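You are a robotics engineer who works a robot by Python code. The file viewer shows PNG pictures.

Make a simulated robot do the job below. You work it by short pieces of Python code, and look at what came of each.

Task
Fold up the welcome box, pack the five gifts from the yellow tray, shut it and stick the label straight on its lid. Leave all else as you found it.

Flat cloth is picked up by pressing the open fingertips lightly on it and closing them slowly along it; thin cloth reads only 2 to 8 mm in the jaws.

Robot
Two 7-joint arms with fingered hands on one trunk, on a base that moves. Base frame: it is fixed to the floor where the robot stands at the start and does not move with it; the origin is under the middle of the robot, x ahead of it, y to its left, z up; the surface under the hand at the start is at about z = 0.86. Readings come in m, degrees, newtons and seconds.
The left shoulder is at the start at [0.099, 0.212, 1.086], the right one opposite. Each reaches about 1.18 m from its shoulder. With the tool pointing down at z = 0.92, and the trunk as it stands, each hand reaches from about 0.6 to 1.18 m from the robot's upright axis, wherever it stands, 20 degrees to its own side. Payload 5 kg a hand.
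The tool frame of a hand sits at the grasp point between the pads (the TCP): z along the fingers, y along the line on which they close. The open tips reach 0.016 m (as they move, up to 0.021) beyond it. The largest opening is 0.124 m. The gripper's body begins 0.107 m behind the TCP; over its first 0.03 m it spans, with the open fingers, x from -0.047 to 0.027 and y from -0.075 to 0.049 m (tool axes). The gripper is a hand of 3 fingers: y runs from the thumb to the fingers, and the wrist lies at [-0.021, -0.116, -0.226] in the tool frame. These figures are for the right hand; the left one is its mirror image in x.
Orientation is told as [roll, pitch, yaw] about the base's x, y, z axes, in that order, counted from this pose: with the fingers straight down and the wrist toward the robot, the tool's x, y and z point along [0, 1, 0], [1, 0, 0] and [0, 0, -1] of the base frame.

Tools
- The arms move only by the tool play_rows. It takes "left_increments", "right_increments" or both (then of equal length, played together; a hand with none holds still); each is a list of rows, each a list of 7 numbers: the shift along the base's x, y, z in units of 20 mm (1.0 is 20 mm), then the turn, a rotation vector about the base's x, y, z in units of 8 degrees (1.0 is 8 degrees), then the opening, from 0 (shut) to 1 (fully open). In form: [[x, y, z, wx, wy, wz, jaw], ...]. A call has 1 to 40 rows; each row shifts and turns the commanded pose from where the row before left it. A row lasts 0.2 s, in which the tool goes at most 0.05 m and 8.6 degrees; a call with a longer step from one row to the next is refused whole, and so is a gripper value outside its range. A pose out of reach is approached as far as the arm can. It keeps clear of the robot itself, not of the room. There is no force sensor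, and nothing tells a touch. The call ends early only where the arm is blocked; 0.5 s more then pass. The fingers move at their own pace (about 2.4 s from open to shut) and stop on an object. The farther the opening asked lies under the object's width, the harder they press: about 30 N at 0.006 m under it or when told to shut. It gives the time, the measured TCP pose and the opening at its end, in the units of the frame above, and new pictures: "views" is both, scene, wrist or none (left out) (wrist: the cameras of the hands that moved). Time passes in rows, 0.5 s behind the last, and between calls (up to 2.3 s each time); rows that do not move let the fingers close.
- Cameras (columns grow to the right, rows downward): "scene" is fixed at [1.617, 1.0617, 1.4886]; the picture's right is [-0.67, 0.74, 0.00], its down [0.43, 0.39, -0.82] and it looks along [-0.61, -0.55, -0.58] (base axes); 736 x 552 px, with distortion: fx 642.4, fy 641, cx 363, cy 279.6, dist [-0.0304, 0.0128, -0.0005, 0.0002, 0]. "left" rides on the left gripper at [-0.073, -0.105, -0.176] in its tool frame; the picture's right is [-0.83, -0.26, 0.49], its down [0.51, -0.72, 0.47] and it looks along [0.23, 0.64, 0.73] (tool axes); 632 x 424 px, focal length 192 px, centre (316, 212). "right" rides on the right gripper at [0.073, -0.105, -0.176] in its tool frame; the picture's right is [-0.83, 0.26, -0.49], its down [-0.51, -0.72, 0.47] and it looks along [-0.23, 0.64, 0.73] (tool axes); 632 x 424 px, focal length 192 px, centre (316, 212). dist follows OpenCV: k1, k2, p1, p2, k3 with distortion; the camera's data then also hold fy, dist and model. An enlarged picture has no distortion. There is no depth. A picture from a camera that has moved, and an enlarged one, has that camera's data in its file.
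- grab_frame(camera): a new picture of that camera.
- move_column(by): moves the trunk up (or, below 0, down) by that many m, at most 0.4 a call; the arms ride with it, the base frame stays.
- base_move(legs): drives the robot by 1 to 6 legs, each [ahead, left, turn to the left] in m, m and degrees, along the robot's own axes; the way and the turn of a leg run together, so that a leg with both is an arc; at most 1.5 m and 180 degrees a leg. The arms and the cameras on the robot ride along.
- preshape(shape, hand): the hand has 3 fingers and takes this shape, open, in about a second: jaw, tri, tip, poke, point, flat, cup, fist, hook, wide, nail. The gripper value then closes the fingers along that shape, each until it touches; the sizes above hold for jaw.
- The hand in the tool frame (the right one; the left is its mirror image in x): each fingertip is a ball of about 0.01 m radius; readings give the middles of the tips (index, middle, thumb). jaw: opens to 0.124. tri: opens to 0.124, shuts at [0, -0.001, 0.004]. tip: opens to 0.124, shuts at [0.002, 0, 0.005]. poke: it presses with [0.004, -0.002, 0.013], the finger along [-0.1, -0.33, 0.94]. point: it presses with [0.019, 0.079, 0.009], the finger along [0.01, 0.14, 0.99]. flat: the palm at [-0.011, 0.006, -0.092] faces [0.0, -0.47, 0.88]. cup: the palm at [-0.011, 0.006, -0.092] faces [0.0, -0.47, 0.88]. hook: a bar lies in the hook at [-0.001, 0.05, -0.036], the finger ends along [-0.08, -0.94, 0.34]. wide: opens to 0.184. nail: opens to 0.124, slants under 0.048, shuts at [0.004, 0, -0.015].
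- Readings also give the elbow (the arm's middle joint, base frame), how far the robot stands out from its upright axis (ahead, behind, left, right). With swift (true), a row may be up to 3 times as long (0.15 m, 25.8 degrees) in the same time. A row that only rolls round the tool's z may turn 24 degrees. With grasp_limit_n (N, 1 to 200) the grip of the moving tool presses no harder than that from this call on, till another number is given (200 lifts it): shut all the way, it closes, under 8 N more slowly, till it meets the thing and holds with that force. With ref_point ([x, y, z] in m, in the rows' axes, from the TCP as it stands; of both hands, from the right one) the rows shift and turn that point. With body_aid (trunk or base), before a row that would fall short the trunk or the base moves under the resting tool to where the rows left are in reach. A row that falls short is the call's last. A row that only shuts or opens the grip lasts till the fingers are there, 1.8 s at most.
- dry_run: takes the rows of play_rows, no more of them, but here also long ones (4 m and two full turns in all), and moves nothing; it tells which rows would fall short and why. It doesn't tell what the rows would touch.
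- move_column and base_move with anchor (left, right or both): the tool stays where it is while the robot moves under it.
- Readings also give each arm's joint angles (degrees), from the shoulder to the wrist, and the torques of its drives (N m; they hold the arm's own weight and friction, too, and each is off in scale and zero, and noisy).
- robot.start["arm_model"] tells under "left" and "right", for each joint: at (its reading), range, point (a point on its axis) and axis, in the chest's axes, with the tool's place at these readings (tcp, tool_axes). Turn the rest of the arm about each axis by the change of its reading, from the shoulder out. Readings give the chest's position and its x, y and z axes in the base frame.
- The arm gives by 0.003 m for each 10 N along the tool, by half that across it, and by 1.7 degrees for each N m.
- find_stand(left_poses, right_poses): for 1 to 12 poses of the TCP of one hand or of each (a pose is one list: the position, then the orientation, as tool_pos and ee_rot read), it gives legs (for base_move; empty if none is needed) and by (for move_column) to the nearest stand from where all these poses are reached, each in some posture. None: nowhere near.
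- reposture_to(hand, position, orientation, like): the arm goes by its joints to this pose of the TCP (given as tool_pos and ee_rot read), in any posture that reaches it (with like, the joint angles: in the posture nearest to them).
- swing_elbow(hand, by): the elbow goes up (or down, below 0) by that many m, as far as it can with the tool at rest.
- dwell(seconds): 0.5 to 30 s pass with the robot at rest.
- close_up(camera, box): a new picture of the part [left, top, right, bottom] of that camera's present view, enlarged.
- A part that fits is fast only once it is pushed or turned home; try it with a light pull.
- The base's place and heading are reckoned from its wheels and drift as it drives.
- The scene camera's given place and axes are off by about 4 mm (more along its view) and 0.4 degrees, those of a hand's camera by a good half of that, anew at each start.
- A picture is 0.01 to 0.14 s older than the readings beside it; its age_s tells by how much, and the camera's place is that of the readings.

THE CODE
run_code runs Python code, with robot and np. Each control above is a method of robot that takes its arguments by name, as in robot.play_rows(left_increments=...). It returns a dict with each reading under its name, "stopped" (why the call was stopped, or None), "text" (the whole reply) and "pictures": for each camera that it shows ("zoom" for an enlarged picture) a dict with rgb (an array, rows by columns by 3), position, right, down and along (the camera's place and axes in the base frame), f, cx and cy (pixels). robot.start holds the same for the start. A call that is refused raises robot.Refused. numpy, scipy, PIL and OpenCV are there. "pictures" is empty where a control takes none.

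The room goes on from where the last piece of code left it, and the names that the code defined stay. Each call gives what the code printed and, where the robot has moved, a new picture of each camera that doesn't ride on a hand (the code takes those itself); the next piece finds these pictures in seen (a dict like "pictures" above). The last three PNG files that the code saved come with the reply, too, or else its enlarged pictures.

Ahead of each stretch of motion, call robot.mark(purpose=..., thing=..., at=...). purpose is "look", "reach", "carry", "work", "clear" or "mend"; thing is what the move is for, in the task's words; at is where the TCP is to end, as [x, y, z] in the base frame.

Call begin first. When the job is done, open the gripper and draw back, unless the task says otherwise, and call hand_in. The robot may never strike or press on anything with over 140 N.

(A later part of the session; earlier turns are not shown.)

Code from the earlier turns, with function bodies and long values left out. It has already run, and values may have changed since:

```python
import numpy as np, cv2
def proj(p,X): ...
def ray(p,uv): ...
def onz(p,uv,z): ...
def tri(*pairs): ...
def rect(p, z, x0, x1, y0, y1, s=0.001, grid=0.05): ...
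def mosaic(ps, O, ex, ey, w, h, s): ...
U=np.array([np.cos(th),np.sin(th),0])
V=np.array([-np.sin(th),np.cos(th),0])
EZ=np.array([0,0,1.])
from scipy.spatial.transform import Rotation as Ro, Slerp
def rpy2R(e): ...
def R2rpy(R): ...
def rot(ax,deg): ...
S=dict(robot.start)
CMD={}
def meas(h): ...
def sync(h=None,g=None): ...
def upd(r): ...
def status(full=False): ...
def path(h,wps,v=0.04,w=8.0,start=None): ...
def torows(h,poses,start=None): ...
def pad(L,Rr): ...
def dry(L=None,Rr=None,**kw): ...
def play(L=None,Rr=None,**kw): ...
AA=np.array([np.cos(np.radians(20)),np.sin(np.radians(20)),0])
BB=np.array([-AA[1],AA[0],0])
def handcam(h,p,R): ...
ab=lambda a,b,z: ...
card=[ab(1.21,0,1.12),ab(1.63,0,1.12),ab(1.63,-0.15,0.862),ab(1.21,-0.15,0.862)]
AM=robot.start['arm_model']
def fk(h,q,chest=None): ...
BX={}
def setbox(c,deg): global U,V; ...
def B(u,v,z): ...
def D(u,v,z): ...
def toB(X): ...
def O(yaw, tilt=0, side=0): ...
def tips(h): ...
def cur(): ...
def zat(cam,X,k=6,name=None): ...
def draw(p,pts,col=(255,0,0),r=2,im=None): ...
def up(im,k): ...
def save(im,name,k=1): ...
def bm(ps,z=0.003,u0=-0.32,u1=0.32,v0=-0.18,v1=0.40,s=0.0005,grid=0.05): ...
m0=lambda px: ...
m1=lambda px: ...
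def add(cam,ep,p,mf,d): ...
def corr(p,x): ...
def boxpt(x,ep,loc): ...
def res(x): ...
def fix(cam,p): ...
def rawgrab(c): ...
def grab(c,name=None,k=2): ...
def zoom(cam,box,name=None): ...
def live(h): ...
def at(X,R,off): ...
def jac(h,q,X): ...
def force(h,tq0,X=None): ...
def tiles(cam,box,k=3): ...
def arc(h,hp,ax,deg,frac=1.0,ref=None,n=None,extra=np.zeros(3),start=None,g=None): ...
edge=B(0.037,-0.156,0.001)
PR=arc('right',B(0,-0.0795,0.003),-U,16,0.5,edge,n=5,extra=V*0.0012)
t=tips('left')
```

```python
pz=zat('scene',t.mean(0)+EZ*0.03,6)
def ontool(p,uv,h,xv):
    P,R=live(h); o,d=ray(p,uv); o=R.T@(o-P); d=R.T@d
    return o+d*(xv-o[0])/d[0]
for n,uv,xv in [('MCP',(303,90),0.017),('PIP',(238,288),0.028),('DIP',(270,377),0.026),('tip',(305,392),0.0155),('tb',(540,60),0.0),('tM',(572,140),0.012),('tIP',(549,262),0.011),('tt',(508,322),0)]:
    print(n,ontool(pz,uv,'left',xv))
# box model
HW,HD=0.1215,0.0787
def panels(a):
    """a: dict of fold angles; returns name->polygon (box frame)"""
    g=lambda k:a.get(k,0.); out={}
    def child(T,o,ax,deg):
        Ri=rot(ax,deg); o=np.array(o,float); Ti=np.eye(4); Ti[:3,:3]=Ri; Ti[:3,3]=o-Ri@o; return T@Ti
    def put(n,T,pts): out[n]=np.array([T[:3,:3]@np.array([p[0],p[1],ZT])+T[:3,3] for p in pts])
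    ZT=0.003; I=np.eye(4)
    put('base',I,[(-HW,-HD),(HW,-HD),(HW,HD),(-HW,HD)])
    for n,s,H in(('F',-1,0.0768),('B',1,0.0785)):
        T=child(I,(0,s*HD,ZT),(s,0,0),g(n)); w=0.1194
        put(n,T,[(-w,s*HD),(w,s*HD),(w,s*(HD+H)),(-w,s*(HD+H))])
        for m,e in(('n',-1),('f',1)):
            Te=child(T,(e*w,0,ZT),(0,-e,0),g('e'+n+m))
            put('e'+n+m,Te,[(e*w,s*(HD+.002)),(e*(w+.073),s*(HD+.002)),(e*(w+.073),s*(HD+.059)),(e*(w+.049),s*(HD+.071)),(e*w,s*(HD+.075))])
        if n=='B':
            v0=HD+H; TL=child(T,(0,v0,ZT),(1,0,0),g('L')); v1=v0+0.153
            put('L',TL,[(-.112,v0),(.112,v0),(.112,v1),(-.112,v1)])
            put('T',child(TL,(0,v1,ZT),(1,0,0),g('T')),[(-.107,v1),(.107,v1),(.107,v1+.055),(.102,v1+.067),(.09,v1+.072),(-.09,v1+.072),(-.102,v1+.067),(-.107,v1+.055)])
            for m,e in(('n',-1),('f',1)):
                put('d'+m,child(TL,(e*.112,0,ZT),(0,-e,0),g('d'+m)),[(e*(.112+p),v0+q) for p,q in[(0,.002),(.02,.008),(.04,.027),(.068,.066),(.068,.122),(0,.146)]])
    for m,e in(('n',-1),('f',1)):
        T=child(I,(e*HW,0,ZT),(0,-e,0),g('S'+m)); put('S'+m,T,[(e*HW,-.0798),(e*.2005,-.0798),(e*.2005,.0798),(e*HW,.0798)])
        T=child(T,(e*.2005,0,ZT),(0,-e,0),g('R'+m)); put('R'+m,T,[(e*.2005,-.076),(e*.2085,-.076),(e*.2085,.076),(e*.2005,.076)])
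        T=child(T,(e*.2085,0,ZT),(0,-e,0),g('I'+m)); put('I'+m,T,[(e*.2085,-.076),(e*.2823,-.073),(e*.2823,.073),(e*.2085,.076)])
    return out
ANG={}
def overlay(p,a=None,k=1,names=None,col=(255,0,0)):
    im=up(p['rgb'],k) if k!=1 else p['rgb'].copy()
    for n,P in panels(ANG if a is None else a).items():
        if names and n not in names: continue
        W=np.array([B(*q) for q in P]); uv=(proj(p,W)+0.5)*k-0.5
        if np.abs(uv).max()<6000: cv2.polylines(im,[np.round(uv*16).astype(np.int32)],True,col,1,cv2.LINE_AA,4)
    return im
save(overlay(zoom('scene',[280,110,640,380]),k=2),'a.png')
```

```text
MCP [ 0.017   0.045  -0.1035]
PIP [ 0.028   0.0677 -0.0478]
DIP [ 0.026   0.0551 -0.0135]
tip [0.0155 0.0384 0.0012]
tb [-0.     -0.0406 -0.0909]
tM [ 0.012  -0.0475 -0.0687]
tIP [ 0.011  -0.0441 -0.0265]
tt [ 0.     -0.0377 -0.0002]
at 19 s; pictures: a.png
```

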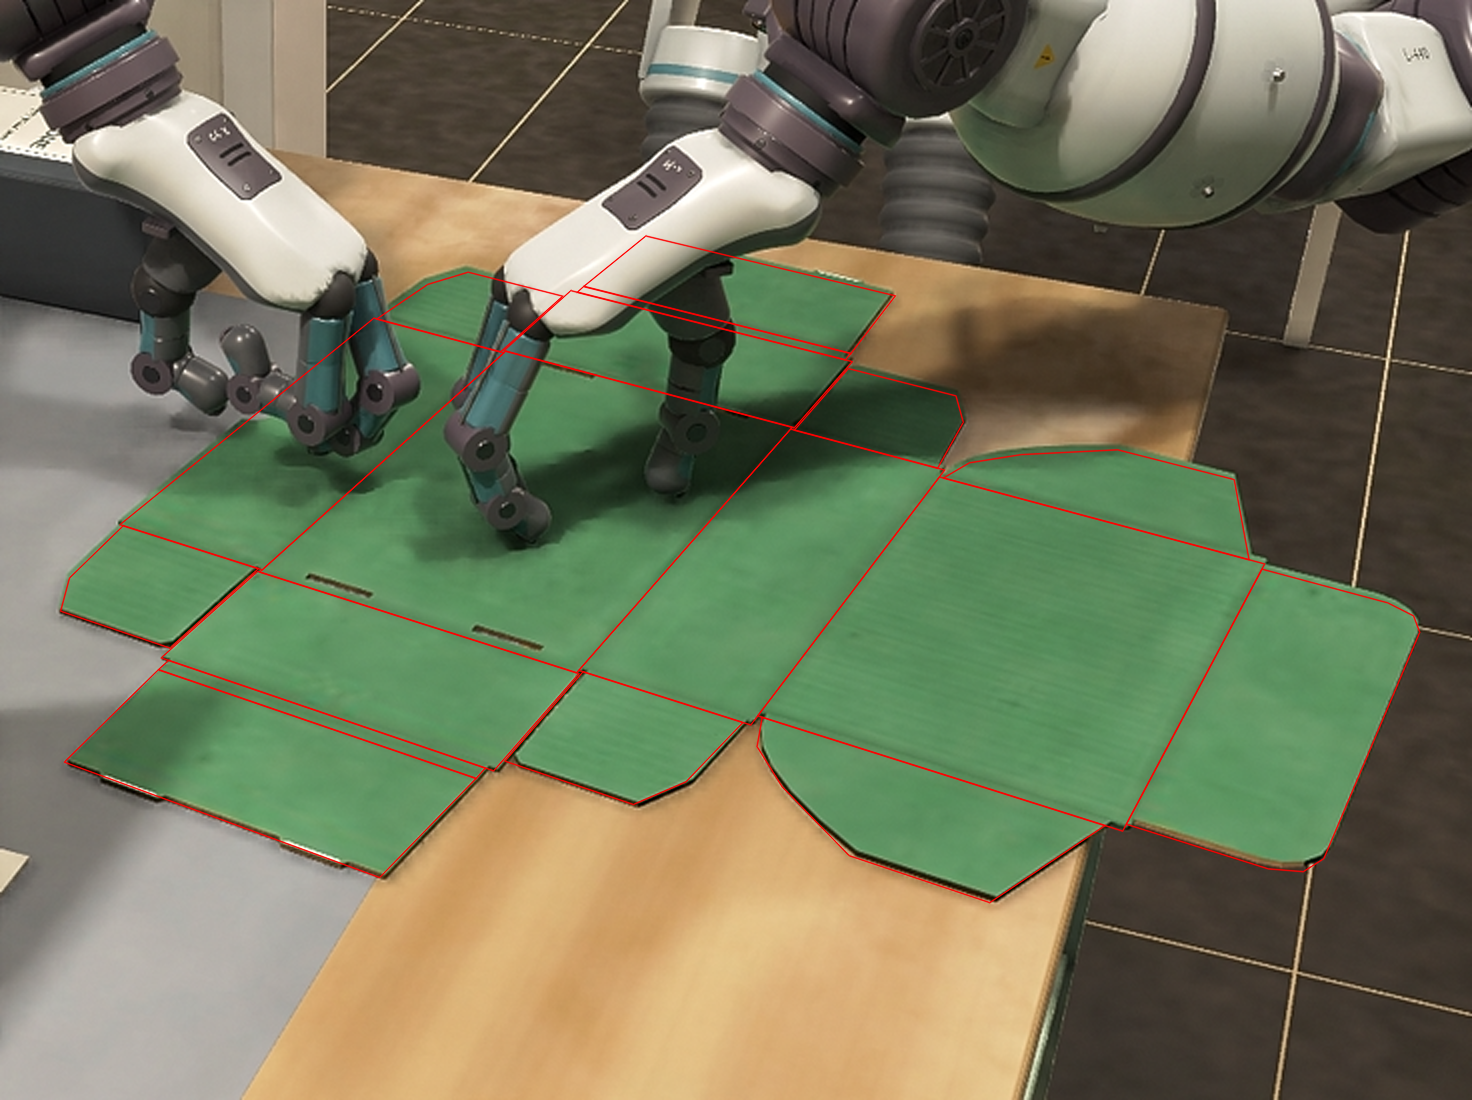

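```python
BX['c'][2]=0.8612
def ik(h,p,R,q0,it=30):
    q=np.array(q0,float); rg=np.array(AM[h]['range'])
    for _ in range(it):
        p1,R1,_p=fk(h,q); e=np.r_[p-p1,Ro.from_matrix(R@R1.T).as_rotvec()*0.3]
        if np.linalg.norm(e)<3e-4: break
        m=AM[h]; T=np.eye(4); cp,cR=np.array(S['chest position']),np.array(S['chest axes']).T; J=[]
        for i in range(7):
            pp=np.array(m['point'][i]); a=cR@T[:3,:3]@np.array(m['axis'][i]); pw=cp+cR@(T[:3,:3]@pp+T[:3,3])
            J.append(np.r_[np.cross(a,p1-pw),a*0.3])
            Ri=rot(m['axis'][i],q[i]-m['at'][i]); Ti=np.eye(4); Ti[:3,:3]=Ri; Ti[:3,3]=pp-Ri@pp; T=T@Ti
        J=np.array(J).T; W=np.diag([1,1,1,1,2,2,3.])
        dq=W@J.T@np.linalg.solve(J@W@J.T+1e-4*np.eye(6),e); dq*=min(1,0.3/np.abs(dq).max())
        q=np.clip(q+np.degrees(dq),rg[:,0],rg[:,1])
    return q,np.linalg.norm(e)
def finger(tip,x0):
    M=np.array([0.044,-0.101]); d=np.array(tip[1:])-M; L=np.linalg.norm(d); best=None
    for b in np.radians(np.arange(0,112,2.)):
        a=np.array([0,-b,-1.7*b]); P=np.cumsum(np.c_[np.sin(a),np.cos(a)]*np.array([[.059],[.036],[.024]]),0)
        e=abs(np.linalg.norm(P[-1])-L)
        if best is None or e<best[0]: best=(e,P)
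    P=best[1]; da=np.arctan2(d[0],d[1])-np.arctan2(P[-1][0],P[-1][1]); c,s=np.cos(da),np.sin(da)
    P=np.c_[P[:,0]*c+P[:,1]*s,-P[:,0]*s+P[:,1]*c]+M
    return [np.r_[x0,M],np.r_[(x0+tip[0])/2,P[0]],np.r_[tip[0],P[1]],np.array(tip)]
SHAPE={'left':'jaw','right':'nail'}; TIPS={}
from functools import lru_cache
@lru_cache(None)
def handsph(shape,g):
    w=0.0105+0.0615*g
    tp={'jaw':[[.009,w,.004],[-.016,w,.005],[0,-w,.003]],'flat':[[.012,.131,-.024],[-.018,.131,-.024],[.052,-.01,-.04]],
        'nail':[[.004,w,-.015],[-.013,-.004,-.055],[.003,-w,-.016]],'point':[[.019,.079,-.001],[-.013,-.004,-.055],[0,-.03,-.03]]}
    tp.update(TIPS); tp=tp[shape]; out=[]
    def cap(n,a,b,r,r2=None):
        k=max(2,int(np.linalg.norm(np.array(b)-a)/(r*0.7))+1)
        for s in np.linspace(0,1,k): out.append((n,np.array(a)+(np.array(b)-a)*s,r+((r2 or r)-r)*s))
    for n,tip,x0 in(('idx',tp[0],.013),('mid',tp[1],-.017)):
        P=finger(tip,x0); cap(n+'1',P[0],P[1],.013); cap(n+'2',P[1],P[2],.012); cap(n+'3',P[2],P[3],.0105)
    tb=np.array([0,-.04,-.098]); tt=np.array(tp[2]); L=np.linalg.norm(tt-tb); bul=np.array([0,-1,0])*(0.006+max(0,0.105-L)*0.9)
    tM=tb+(tt-tb)*.32+bul; tI=tb+(tt-tb)*.74+bul
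    cap('th0',tb,tM,.02,.015); cap('th1',tM,tI,.012); cap('th2',tI,tt,.0115,.0105)
    for xx in(-.017,.008): cap('palm',[xx,-.05,-.15],[xx,.03,-.108],.021)
    cap('wrist',[-.021,-.065,-.16],[-.021,-.116,-.226],.038,.06); out.append(('cam',np.array([.076,-.113,-.187]),.026))
    return [o[0] for o in out],np.array([o[1] for o in out]),np.array([o[2] for o in out])
def spheres(h,p,R,g,q=None,shape=None):
    n,P,r=handsph(shape or SHAPE[h],round(float(g),2)); P=P*([1,1,1] if h=='right' else [-1,1,1]); W=p+P@R.T; n=list(n); r=list(r); W=list(W)
    if q is not None:
        pts=fk(h,q)[2]; w,e=pts[5],pts[3]; d=(pts[4]-w)/np.linalg.norm(pts[4]-w)
        for s,rr in((.07,.06),(.155,.088),(.24,.06),(.32,.05)): n.append('fore'); W.append(w+d*s); r.append(rr)
        n.append('elbow'); W.append(e); r.append(.075)
    return np.array(n),np.array(W),np.array(r)
def dpoly(W,P):
    nrm=np.cross(P[1]-P[0],P[-1]-P[0]); nrm/=np.linalg.norm(nrm); h=(W-P[0])@nrm; ins=np.ones(len(W),bool); dm=np.full(len(W),9.)
    for i in range(len(P)):
        a,b=P[i],P[(i+1)%len(P)]; e=b-a; ins&=np.cross(e,W-a)@nrm>=0
        s=np.clip((W-a)@e/(e@e),0,1); dm=np.minimum(dm,np.linalg.norm(W-a-s[:,None]*e,axis=1))
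    return np.where(ins,np.abs(h),dm)
def dbox(W,lo,hi):
    Q=np.c_[W@AA,W@BB,W[:,2]]; d=np.maximum(np.array(lo)-Q,Q-np.array(hi)); return np.linalg.norm(np.maximum(d,0),axis=1)+np.minimum(d.max(1),0)
OBST={'table':([0.551,-0.262,0],[2.05,0.417,0.8612]),'disp':([0.672,-0.28,0.8],[0.805,-0.115,0.945])}
cardP=[np.array(card),np.array([ab(1.2,0.035,.865),ab(1.63,.035,.865),ab(1.63,-.15,.865),ab(1.2,-.15,.865)]),np.array([ab(1.29,.035,.865),ab(1.29,-.15,.865),ab(1.29,-.03,1.07)])]
def check(L=None,Rr=None,ang=None,thr=0.012,step=1,showq=True,skip=()):
    L,Rr=pad(L,Rr); n=len(L or Rr); q={h:S[h+'_joint angles'] for h in('left','right')}; rep={}
    for i in range(n):
        sp={}
        for h,P in(('left',L),('right',Rr)):
            p,R,g=P[i] if P else CMD[h]
            if P:
                q[h],e=ik(h,p,R,q[h])
                if e>0.003: rep.setdefault((h,'IK'),[]).append((i,-e,''))
            sp[h]=spheres(h,p,R,g,q[h])
        if i%step and i!=n-1: continue
        a=ang(i) if callable(ang) else (ANG if ang is None else ang); pn=panels(a)
        for h,P in(('left',L),('right',Rr)):
            nm,W,r=sp[h]; ds={k:dbox(W,*v)-r for k,v in OBST.items()}; ds['card']=np.min([dpoly(W,c) for c in cardP],0)-r
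            Wb=toB(W)
            for k,PP in pn.items():
                if k not in skip: ds[k]=dpoly(Wb,PP)-r
            if h=='left':
                dd=np.linalg.norm(W[:,None]-sp['right'][1][None],axis=2)-r[:,None]-sp['right'][2][None]; j=np.unravel_index(dd.argmin(),dd.shape)
                if dd[j]<0.03: rep.setdefault(('L-R',''),[]).append((i,dd[j],nm[j[0]]+'/'+sp['right'][0][j[1]]))
            for k,d in ds.items():
                if d.min()<thr: rep.setdefault((h,k),[]).append((i,d.min(),nm[d.argmin()]))
    for k,v in rep.items():
        m=min(v,key=lambda z:z[1]); print(k,'rows %d-%d'%(v[0][0],v[-1][0]),'min %.0f mm at %d'%(m[1]*1000,m[0]),m[2],sorted(set(str(z[2]) for z in v)))
    if showq:
        for h,P in(('left',L),('right',Rr)):
            if P: print(h,len(P),'q',np.round(q[h]),'elbowB',toB(fk(h,q[h])[2][3]))
def drawhand(p,h,im=None):
    im=p['rgb'].copy() if im is None else im; P,R=live(h)
    nm,W,r=spheres(h,P,R,CMD[h][2],S[h+'_joint angles'])
    for X,rr in zip(W,r):
        uv=proj(p,X); z=(X-p['position'])@p['along']
        if z>0.05: cv2.circle(im,(int(uv[0]),int(uv[1])),int(rr*p['f']/z),(255,0,0),1)
    return im
pz=zoom('scene',[190,0,690,375]); save(drawhand(pz,'right',drawhand(pz,'left')),'a.png',2)
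print('counter corner',toB(ab(.551,.417,.86)),toB(ab(.9,.417,.86)))
```

```text
counter corner [-0.3637  0.2364 -0.0012] [-0.0183  0.2862 -0.0012]
at 19 s; pictures: a.png
```

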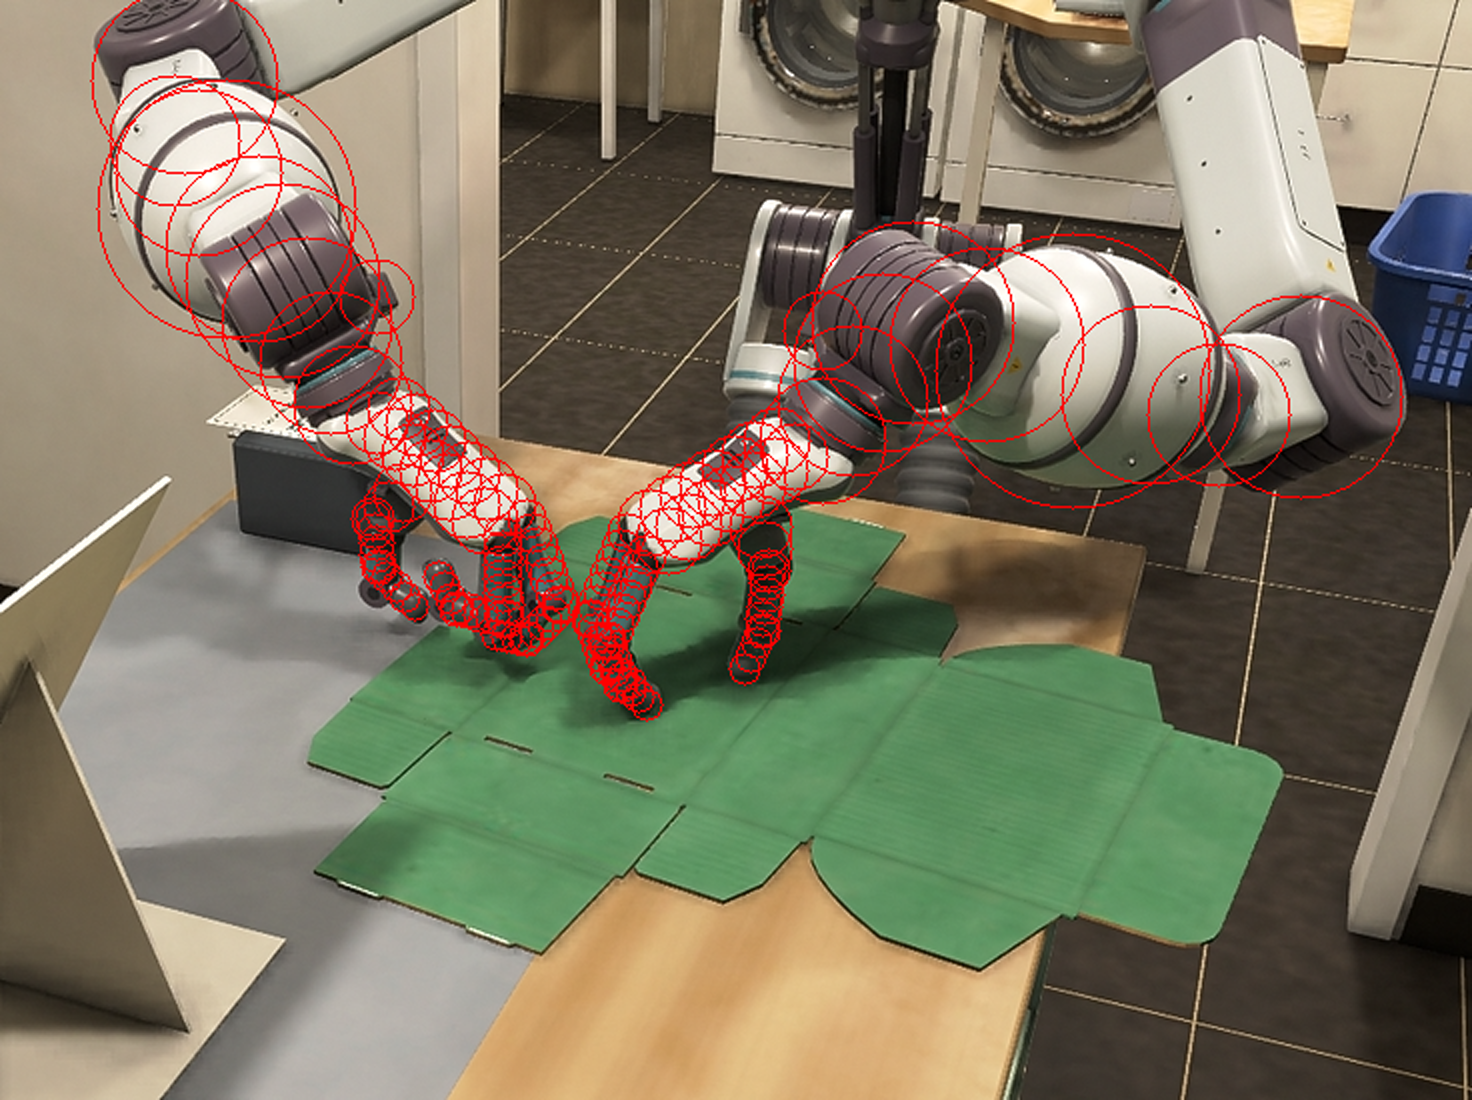

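```python
def smooth(P,start,k=1):
    pts=np.array([start[0]]+[p[0] for p in P])
    for _ in range(k): pts[1:-1]=0.25*pts[:-2]+0.5*pts[1:-1]+0.25*pts[2:]
    return [[pts[i+1],p[1],p[2]] for i,p in enumerate(P)]
def preshape(h,s):
    upd(robot.preshape(shape=s,hand=h)); SHAPE[h]=s; CMD[h][2]=1.0; print(h,s,S[h+'_fingertips'],S[h+'_width'])
PL=smooth(path('left',[(B(0,0.05,0.05),None,0.6),(B(-0.08,0.50,0.05),O(-75,15),1.0)],v=0.042),CMD['left'])
PR=path('right',[(B(0.03,-0.13,0.05),None,0.6,2),(B(0.0,-0.045,0.05),O(25,0,0),1.0,10)],v=0.03)
check(PL,PR); r=dry(PL,PR)
if 'every row is in reach' in r['text']:
    robot.mark(purpose='reach',thing='the overhanging lid, to raise the back wall',at=list(PL[-1][0]))
    play(PL,PR); preshape('left','flat'); preshape('right','jaw'); status()
    zat('scene',meas('left')[0]+EZ*0.05,3,'a.png'); grab('left','b.png')
```

```text
('L-R', '') rows 0-0 min 25 mm at 0 idx1/idx1 ['idx1/idx1']
left 12 q [  84.   39.  -25.   38.   93. -104.  -96.] elbowB [-0.4768  0.4312  0.231 ]
right 12 q [ 93.  39. -76. 105.  44. -70.  54.] elbowB [-0.2424 -0.5311  0.2582]
every row is in reach
left fingertips at the last pose, as now bent (base frame): [[0.608, 0.858, 0.917], [0.629, 0.87, 0.917], [0.583, 0.929, 0.899]]
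right fingertips at the last pose, as now bent (base frame): [[0.812, 0.4, 0.925], [0.793, 0.367, 0.968], [0.762, 0.363, 0.928]]
left flat [[-0.0146, 0.1136, -0.0245], [0.0146, 0.1278, -0.0196], [-0.061, 0.0634, -0.0549]] 0.1192
right jaw [[0.0083, 0.0701, 0.0045], [-0.0157, 0.0651, 0.005], [-0.0004, -0.0723, 0.0017]] 0.12
t 25.0 stopped None
left [0.5975 0.8947 0.9129] [  0.2 -15.1 -63.4] w 0.1192 err mm [-1.5 -1.6  1.7] deg [-0.  -0.2 -0.1]
   q [82.9, 39.5, -23.9, 39.6, 93.2, -104.3, -94.9] elb [0.2209, 0.7474, 1.0917]
right [0.7892 0.3806 0.9089] [ 0.1 -0.3 36.8] w 0.12 err mm [ 0.5  1.4 -2.3] deg [ 0.3 -0.2  0. ]
   q [91.0, 38.9, -74.4, 104.8, 42.7, -70.9, 53.7] elb [0.6483, -0.1457, 1.1119]
at 25 s; pictures: scene, a.png, b.png
```

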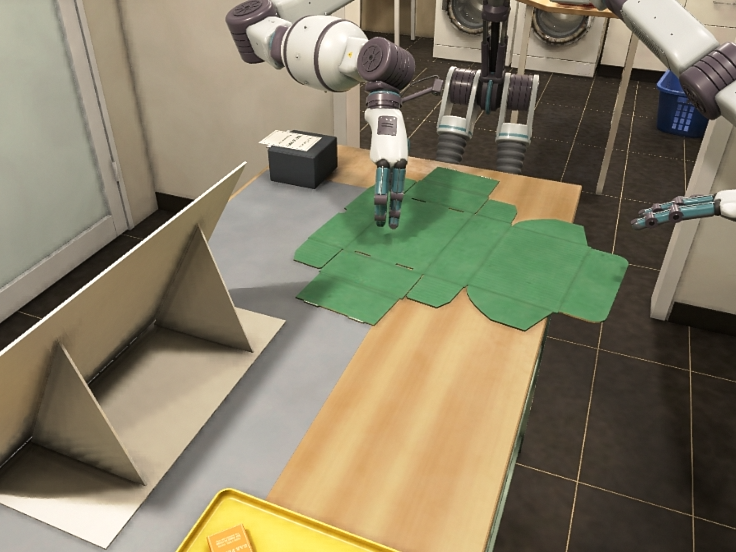

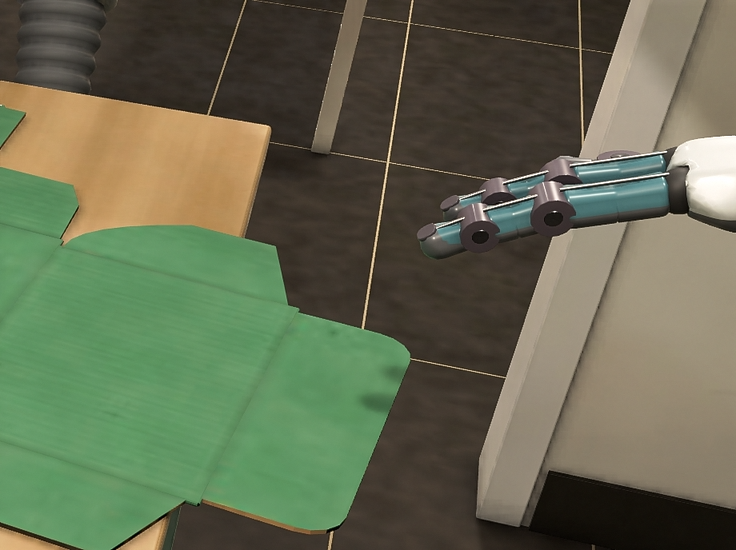

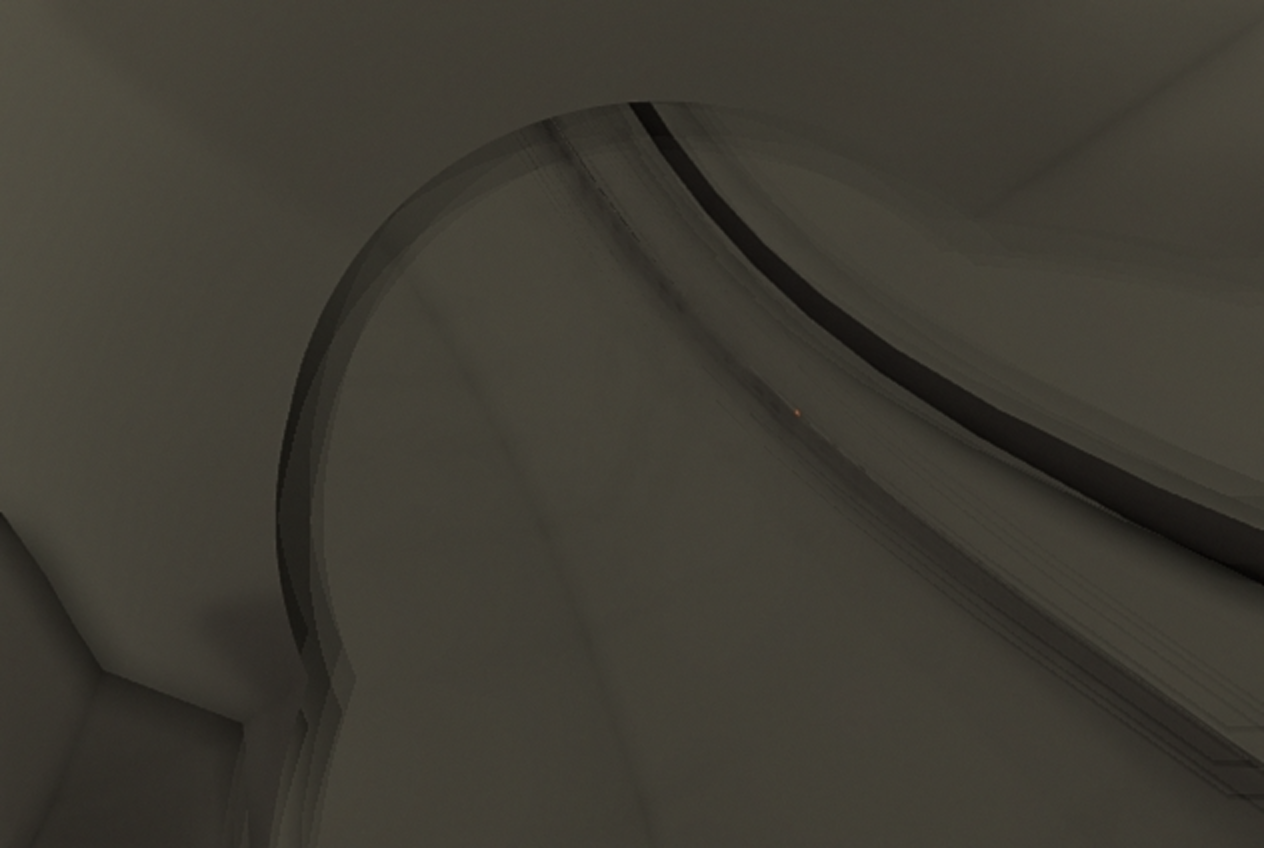

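```python
TIPS['flat']=[[0.0146,0.1136,-0.0245],[-0.0146,0.1278,-0.0196],[0.061,0.0634,-0.0549]]; handsph.cache_clear()
ft=np.array([0.0146,0.1278,-0.0196])
def W_(X,R,off,g=None,n=1): return (at(X,R,off),R,g,n)
PL=smooth(path('left',[W_(B(-0.055,0.415,-0.02),O(-62,35),ft),W_(B(-0.01,0.31,-0.02),O(-62,35),ft),W_(B(-0.01,0.305,0.03),O(-62,33),ft,None,3),W_(B(-0.005,0.285,0.06),O(-62,31),ft,None,2)],v=0.03),CMD['left'])
check(PL,None); r=dry(PL)
if 'every row is in reach' in r['text']:
    robot.mark(purpose='work',thing='the lid and back wall of the box',at=list(PL[-1][0]))
    play(PL); status()
    save(overlay(zoom('scene',[280,110,680,410]),k=2),'a.png'); grab('right','b.png')
```

```text
('left', 'T') rows 6-12 min -12 mm at 9 mid1 ['idx2', 'mid1', 'mid3', 'th1', 'th2']
('left', 'L') rows 9-11 min -7 mm at 10 idx3 ['idx2', 'idx3']
('left', 'table') rows 10-10 min 10 mm at 10 mid3 ['mid3']
left 15 q [ 61.  38. -17.  61. 108. -82. -83.] elbowB [-0.5612  0.4093  0.1127]
every row is in reach
left fingertips at the last pose, as now bent (base frame): [[0.684, 0.691, 0.926], [0.717, 0.701, 0.927], [0.621, 0.713, 0.924]]
t 29.1 stopped None
left [0.6435 0.7685 0.8376] [  0.3 -31.3 -50.4] w 0.1192 err mm [ 2.   0.2 -1. ] deg [-0.1 -0.4 -0. ]
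   q [60.9, 36.4, -13.6, 61.2, 104.8, -83.5, -82.6] elb [0.1554, 0.7028, 0.9622]
right [0.7891 0.3809 0.9087] [ 0.  -0.3 36.8] w 0.123 err mm [ 0.4  1.7 -2.5] deg [ 0.2 -0.2  0. ]
   q [91.2, 38.9, -74.3, 104.9, 42.7, -71.0, 53.7] elb [0.6484, -0.1457, 1.1097]
at 29 s; pictures: scene, a.png, b.png
```

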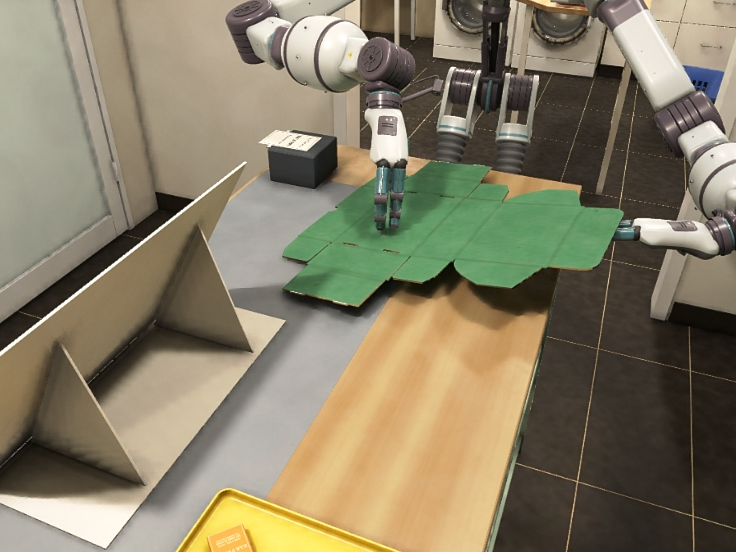

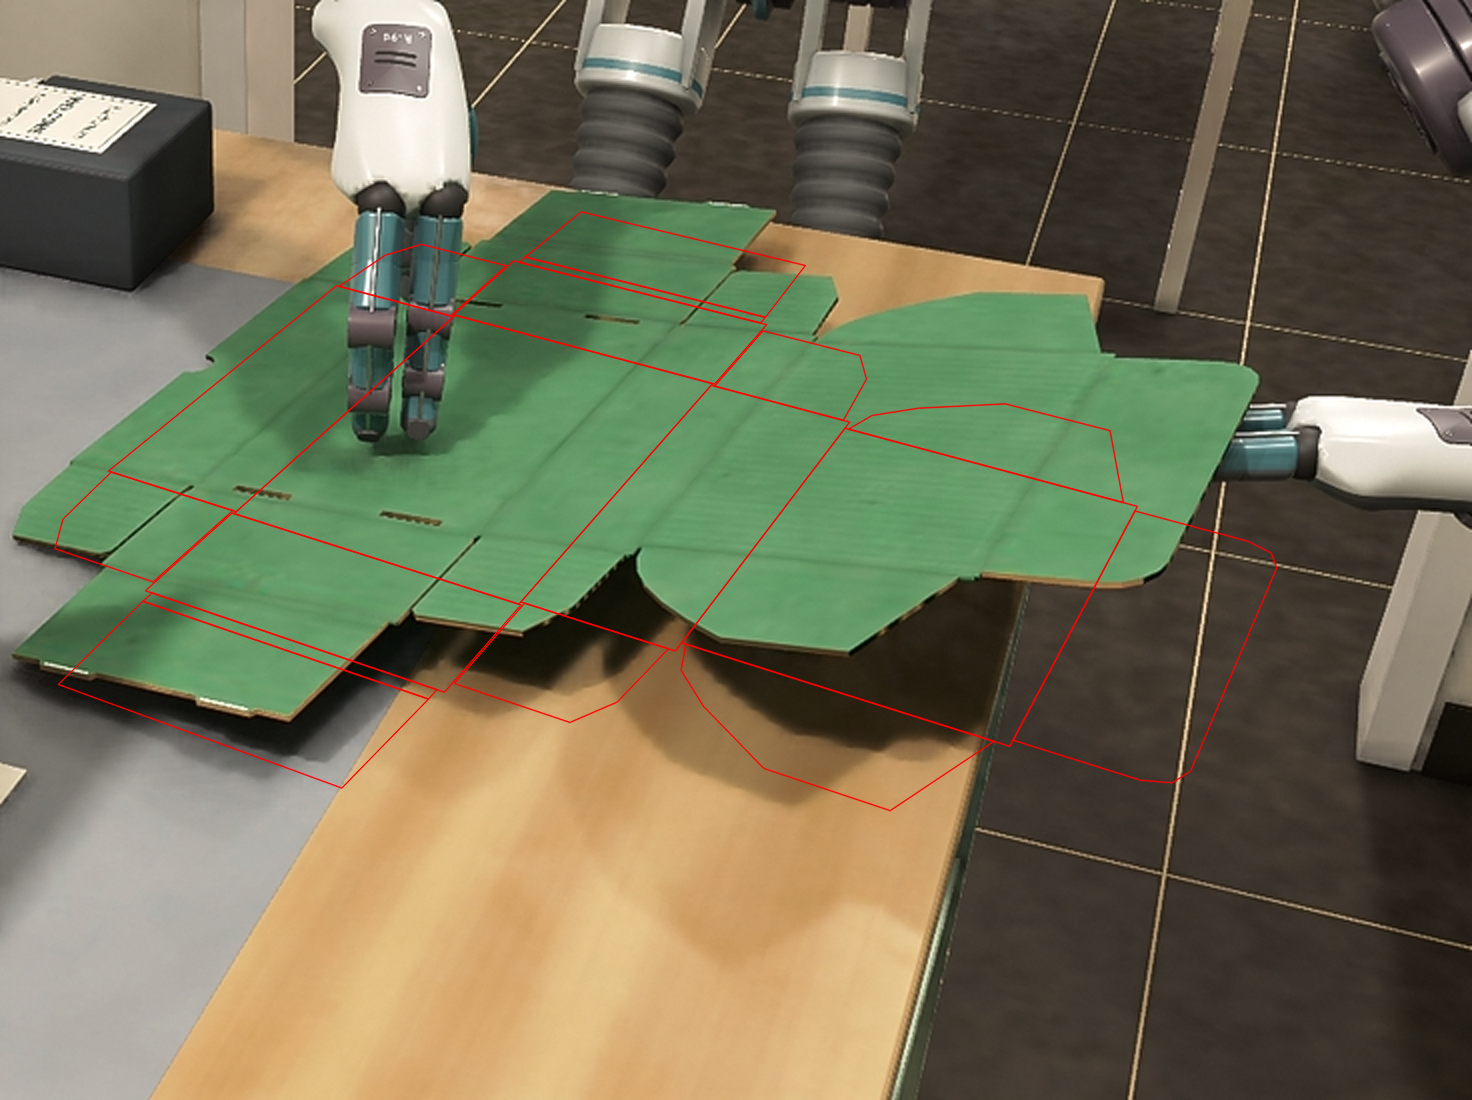

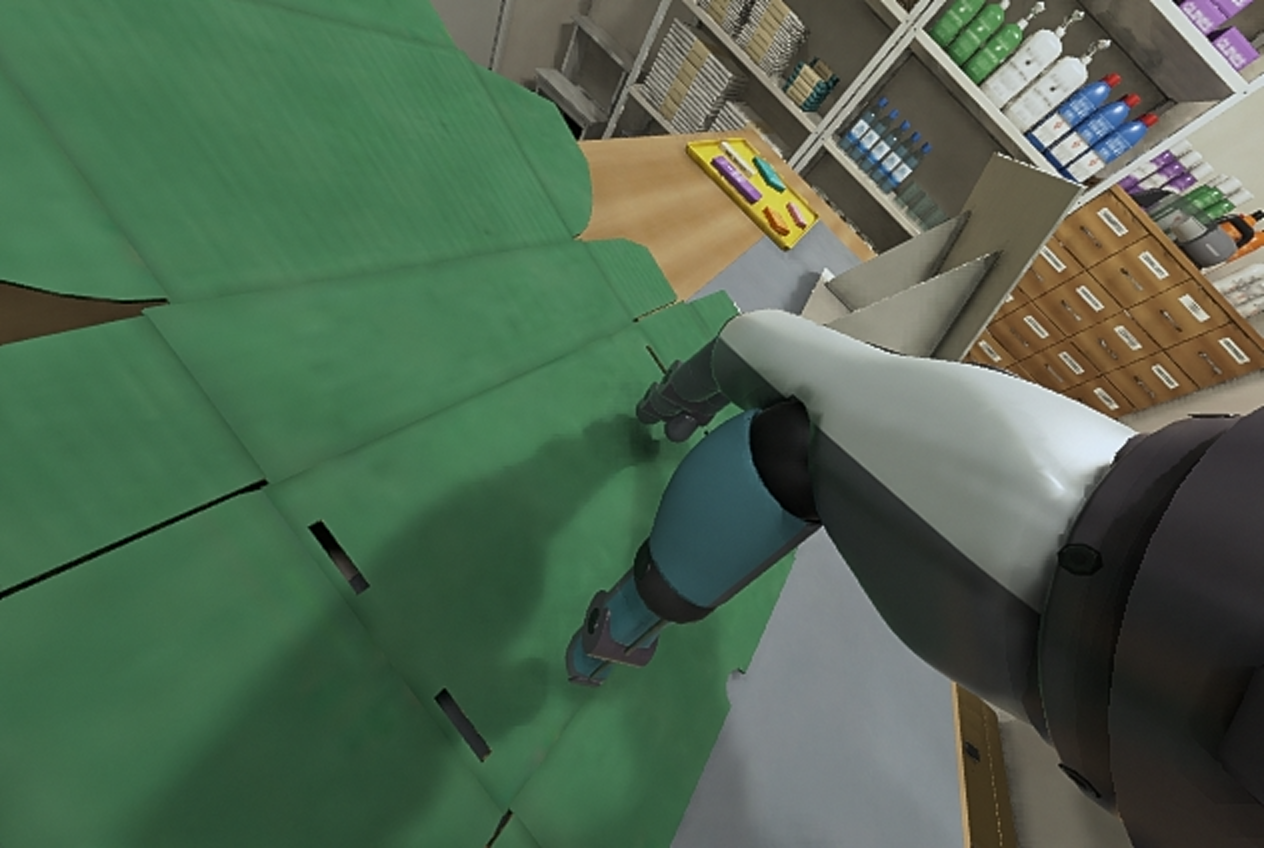

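```python
setbox(B(0,-0.021,0),11.8)
Rr=O(25,0,20)
print(Rr[:,2]@V)
Rr=O(25,0,20) if O(25,0,20)[:,2]@V>0 else O(25,0,-20)
mid=np.array([-0.016,0.0721,0.0057]); thb=np.array([0,-0.0722,0.002])
print((Rr@mid)[2],(Rr@thb)[2])
Rr=rot(Rr[:,0],0)@Rr
# level the middle finger and the thumb
for a in np.arange(-8,8,0.25):
    Rt=rot(D(np.cos(np.radians(115)),np.sin(np.radians(115)),0),a)@Rr
    if abs((Rt@(mid-thb))[2])<0.0004: break
print(a); Rr=Rt
ctr=(mid+thb)/2
PR=path('right',[W_(B(0,-0.04,0.028),Rr,ctr,1.0,3),W_(B(0,-0.04,0.0095),Rr,ctr,1.0,3)],v=0.02)
vv=0.0787-0.062*np.tan(np.radians(25))+0.014
PL0=[CMD['left']]*5
PL=PL0+smooth(path('left',[W_(B(0,0.16,0.062),O(-68,24),ft),W_(B(0,0.10,0.062),O(-70,20),ft,None,4),W_(B(0,vv,0.062),O(-70,20),ft,None,4)],v=0.025),CMD['left'])
def angf(i):
    X=toB(PL[i][0]+PL[i][1]@ft); d=np.array([X[1]-HD,X[2]-0.003]); return {'B':np.degrees(np.arctan2(d[1],d[0])+np.arcsin(0.013/np.linalg.norm(d)))}
print([round(angf(i)['B']) for i in range(len(PL))])
check(PL,PR,angf); r=dry(PL,PR)
check(None,PR,{'B':130})
```

```text
0.30997551921944455
-0.010828570231690374 -0.0018793852415718165
-3.5
[17, 17, 17, 17, 17, 19, 22, 25, 30, 35, 43, 50, 59, 69, 81, 91, 100, 108, 117]
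('left', 'L') rows 0-15 min -12 mm at 8 idx1 ['idx1', 'idx2', 'idx3']
('left', 'T') rows 0-8 min -13 mm at 0 idx1 ['idx1']
('right', 'table') rows 3-18 min -2 mm at 5 th2 ['th2']
('right', 'base') rows 3-18 min -5 mm at 5 th2 ['th2']
('right', 'F') rows 4-18 min 5 mm at 5 th2 ['th2']
('left', 'B') rows 11-18 min 2 mm at 16 mid3 ['mid3']
left 19 q [ 61.  29. -24.  83.  89. -79. -62.] elbowB [-0.5273  0.3679  0.0725]
right 19 q [ 84.  46. -72. 104.  51. -48.  54.] elbowB [-0.2863 -0.5675  0.2269]
every row is in reach
left fingertips at the last pose, as now bent (base frame): [[0.739, 0.459, 0.931], [0.772, 0.464, 0.929], [0.679, 0.488, 0.94]]
right fingertips at the last pose, as now bent (base frame): [[0.839, 0.419, 0.88], [0.854, 0.401, 0.871], [0.73, 0.326, 0.87]]
('right', 'B') rows 0-1 min 3 mm at 0 idx2 ['idx2']
('right', 'L') rows 0-5 min -21 mm at 0 palm ['palm']
('right', 'T') rows 0-5 min -44 mm at 0 wrist ['cam', 'wrist']
('right', 'table') rows 3-5 min -2 mm at 5 th2 ['th2']
('right', 'base') rows 3-5 min -5 mm at 5 th2 ['th2']
('right', 'F') rows 4-5 min 5 mm at 5 th2 ['th2']
right 6 q [ 84.  46. -72. 104.  51. -48.  54.] elbowB [-0.2863 -0.5675  0.2269]
at 29 s; pictures: scene
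```

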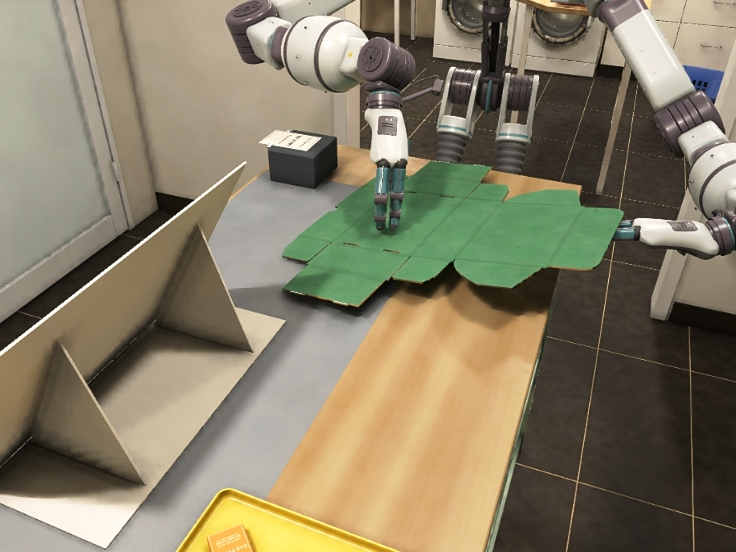

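```python
TQ0={h:np.array(S[h+'_joint torques']) for h in('left','right')}
PLa,PRa=pad(PL,PR)
robot.mark(purpose='work',thing='the back wall of the box',at=list(PL[-1][0]))
play(PLa[:13],PRa[:13]); status(True); print(toB(tips('right')),force('right',TQ0['right']))
ANG={'B':59}
save(overlay(zoom('scene',[260,60,660,360]),k=2),'a.png'); save(overlay(grab('right'),k=2),'b.png')
```

```text
t 32.2 stopped None
left [0.684  0.6171 0.8586] [ -0.1 -22.2 -57.4] w 0.1192 err mm [-0.8  1.7  1.4] deg [-0.2 -0.  -0.2]
   q [61.4, 32.6, -22.6, 77.8, 95.1, -79.8, -67.9] elb [0.1766, 0.6763, 0.9491]
   tips [[-0.0166, 0.1177, -0.0301], [0.0147, 0.1266, -0.0186], [-0.0506, 0.0691, -0.0576]] tq [42.03, 13.34, 15.66, 17.74, 2.98, 0.87, 0.16]
right [0.7889 0.3677 0.8807] [19.7 -4.4 36.7] w 0.1238 err mm [ 0.9 -0.6  3.7] deg [ 0.3 -0.9 -0.1]
   q [81.4, 45.8, -68.2, 104.1, 49.8, -49.6, 52.9] elb [0.6144, -0.2112, 1.072]
   tips [[0.0084, 0.071, 0.0044], [-0.0159, 0.0712, 0.0056], [-0.0002, -0.0729, 0.0021]] tq [19.36, 10.93, 16.52, 4.27, 0.01, -0.22, -0.05]
[[ 0.0582  0.0031  0.0236]
 [ 0.0685 -0.0169  0.0144]
 [-0.0682 -0.0653  0.0119]] [ 2.5 -1.6  4.4]
at 32 s; pictures: scene, a.png, b.png
```

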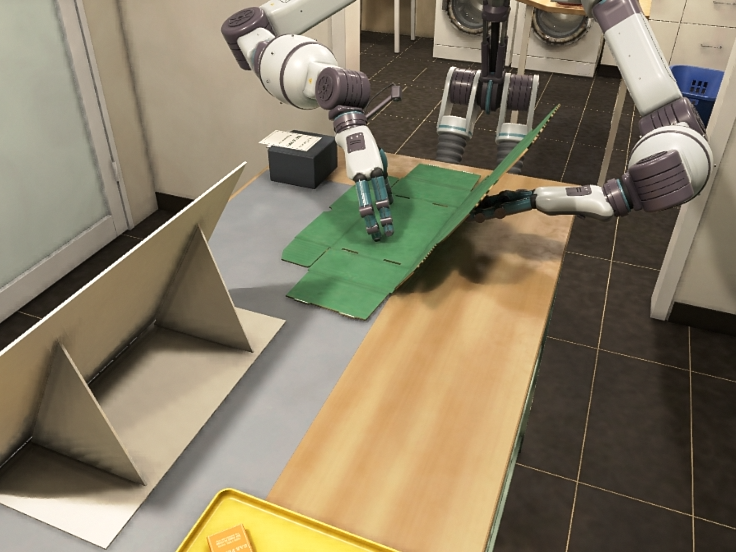

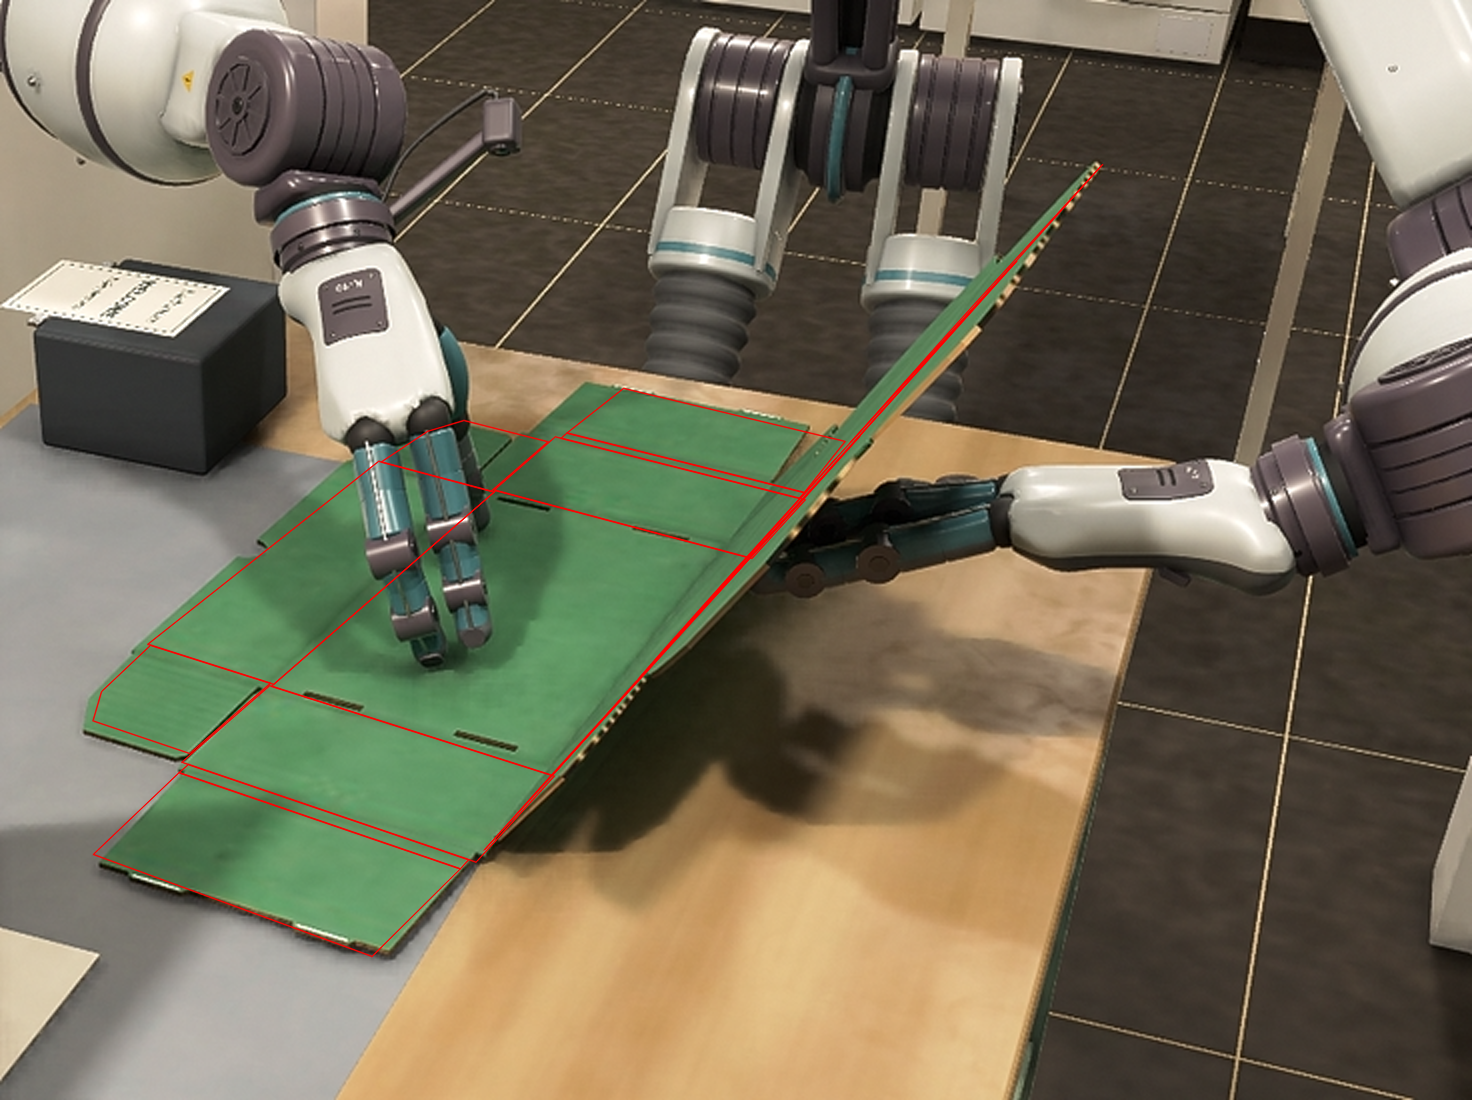

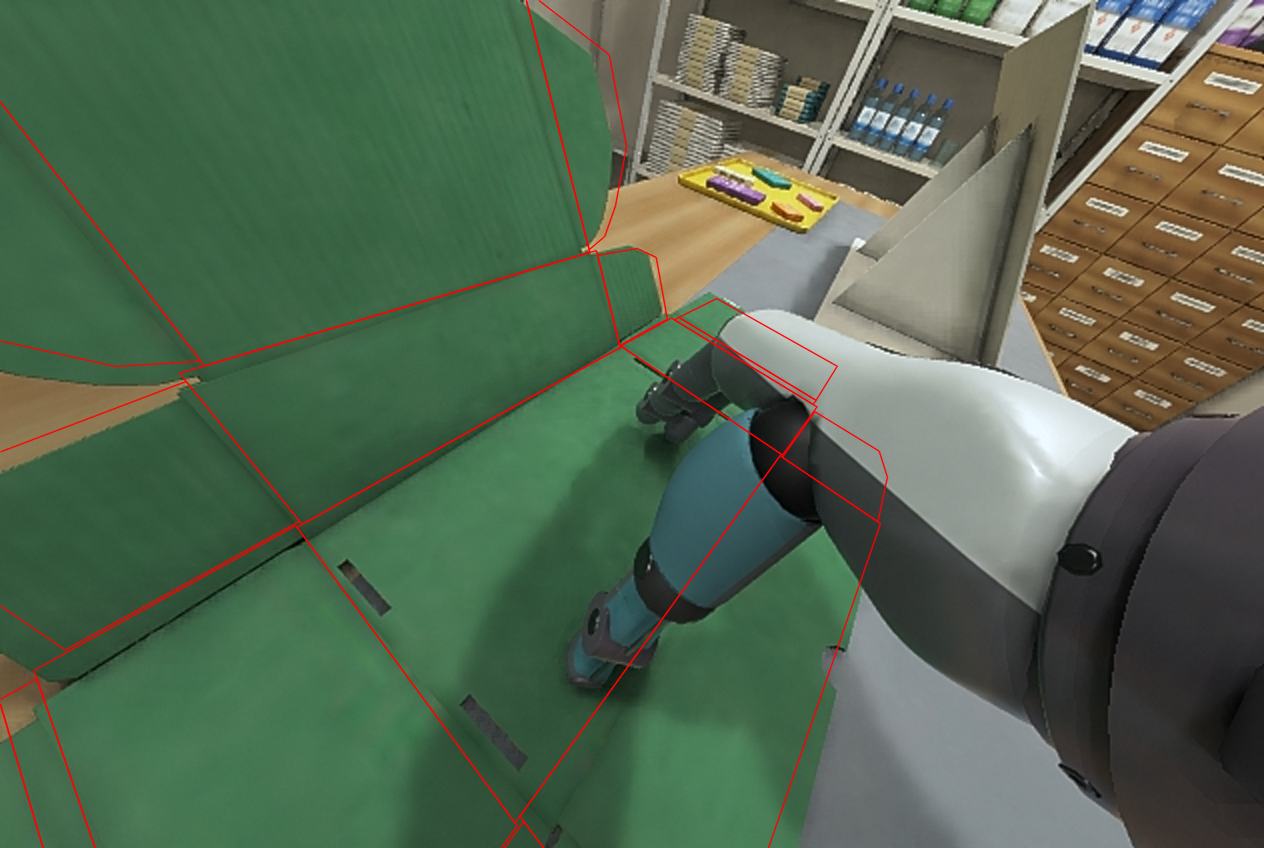

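```python
setbox(B(0,-0.007,0),14.3)
PR=path('right',[(CMD['right'][0]-EZ*0.002,None,None)])
Rl=O(-72,20)
PL=path('left',[W_(B(0,0.10,0.062),Rl,ft,None,3),W_(B(0,0.061,0.060),Rl,ft,None,4),W_(B(0,0.061,0.060),Rl,ft,None,1)],v=0.025)
check(PL,PR,angf)
play(PL,PR); status(True); print(toB(tips('left')))
p1=zoom('scene',[260,60,660,360]); save(overlay(p1,{'B':118},k=2),'a.png')
PL=path('left',[W_(B(0,0.135,0.062),Rl,ft,None,5)],v=0.025)
play(PL)
p2=zoom('scene',[260,60,660,360]); save(overlay(p2,{'B':90},k=2),'b.png'); save(overlay(grab('right'),{'B':90},k=2),'c.png')
```

```text
('left', 'B') rows 0-7 min 2 mm at 1 mid3 ['mid3']
('left', 'L') rows 0-2 min 1 mm at 0 idx2 ['idx2']
('right', 'table') rows 0-7 min -4 mm at 0 th2 ['th2']
('right', 'base') rows 0-7 min -7 mm at 0 th2 ['th2']
('right', 'L') rows 6-7 min 8 mm at 6 cam ['cam']
('right', 'T') rows 6-7 min 4 mm at 6 cam ['cam']
left 8 q [ 60.  30. -26.  85.  89. -77. -60.] elbowB [-0.515   0.4028  0.0739]
right 8 q [ 81.  46. -68. 103.  51. -50.  52.] elbowB [-0.3167 -0.544   0.2117]
t 34.3 stopped None
left [0.6971 0.5414 0.8602] [  0.2 -20.3 -57.5] w 0.1192 err mm [-0.1 -1.6  1.1] deg [-0.2 -0.3  0.3]
   q [60.3, 30.1, -25.8, 85.0, 89.6, -76.1, -60.2] elb [0.1866, 0.6612, 0.9345]
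   tips [[-0.017, 0.1188, -0.0297], [0.0152, 0.1319, -0.0282], [-0.0506, 0.0691, -0.0576]] tq [41.35, 10.58, 14.71, 17.13, 2.61, 0.71, -0.1]
right [0.7876 0.367  0.8797] [19.7 -3.5 36.8] w 0.1147 err mm [-0.4 -1.3  4.7] deg [-0.2 -0.2 -0. ]
   q [81.7, 45.6, -68.3, 103.7, 50.9, -50.1, 52.3] elb [0.6128, -0.2098, 1.0756]
   tips [[0.0084, 0.071, 0.0044], [-0.0151, 0.0728, 0.0058], [0.0007, -0.0701, 0.0018]] tq [17.51, 9.96, 14.56, 3.32, -0.2, -0.11, -0.38]
[[-0.0341  0.0614  0.068 ]
 [ 0.0005  0.0593  0.0713]
 [-0.0837  0.1043  0.0768]]
at 39 s; pictures: scene, a.png, b.png, c.png
```

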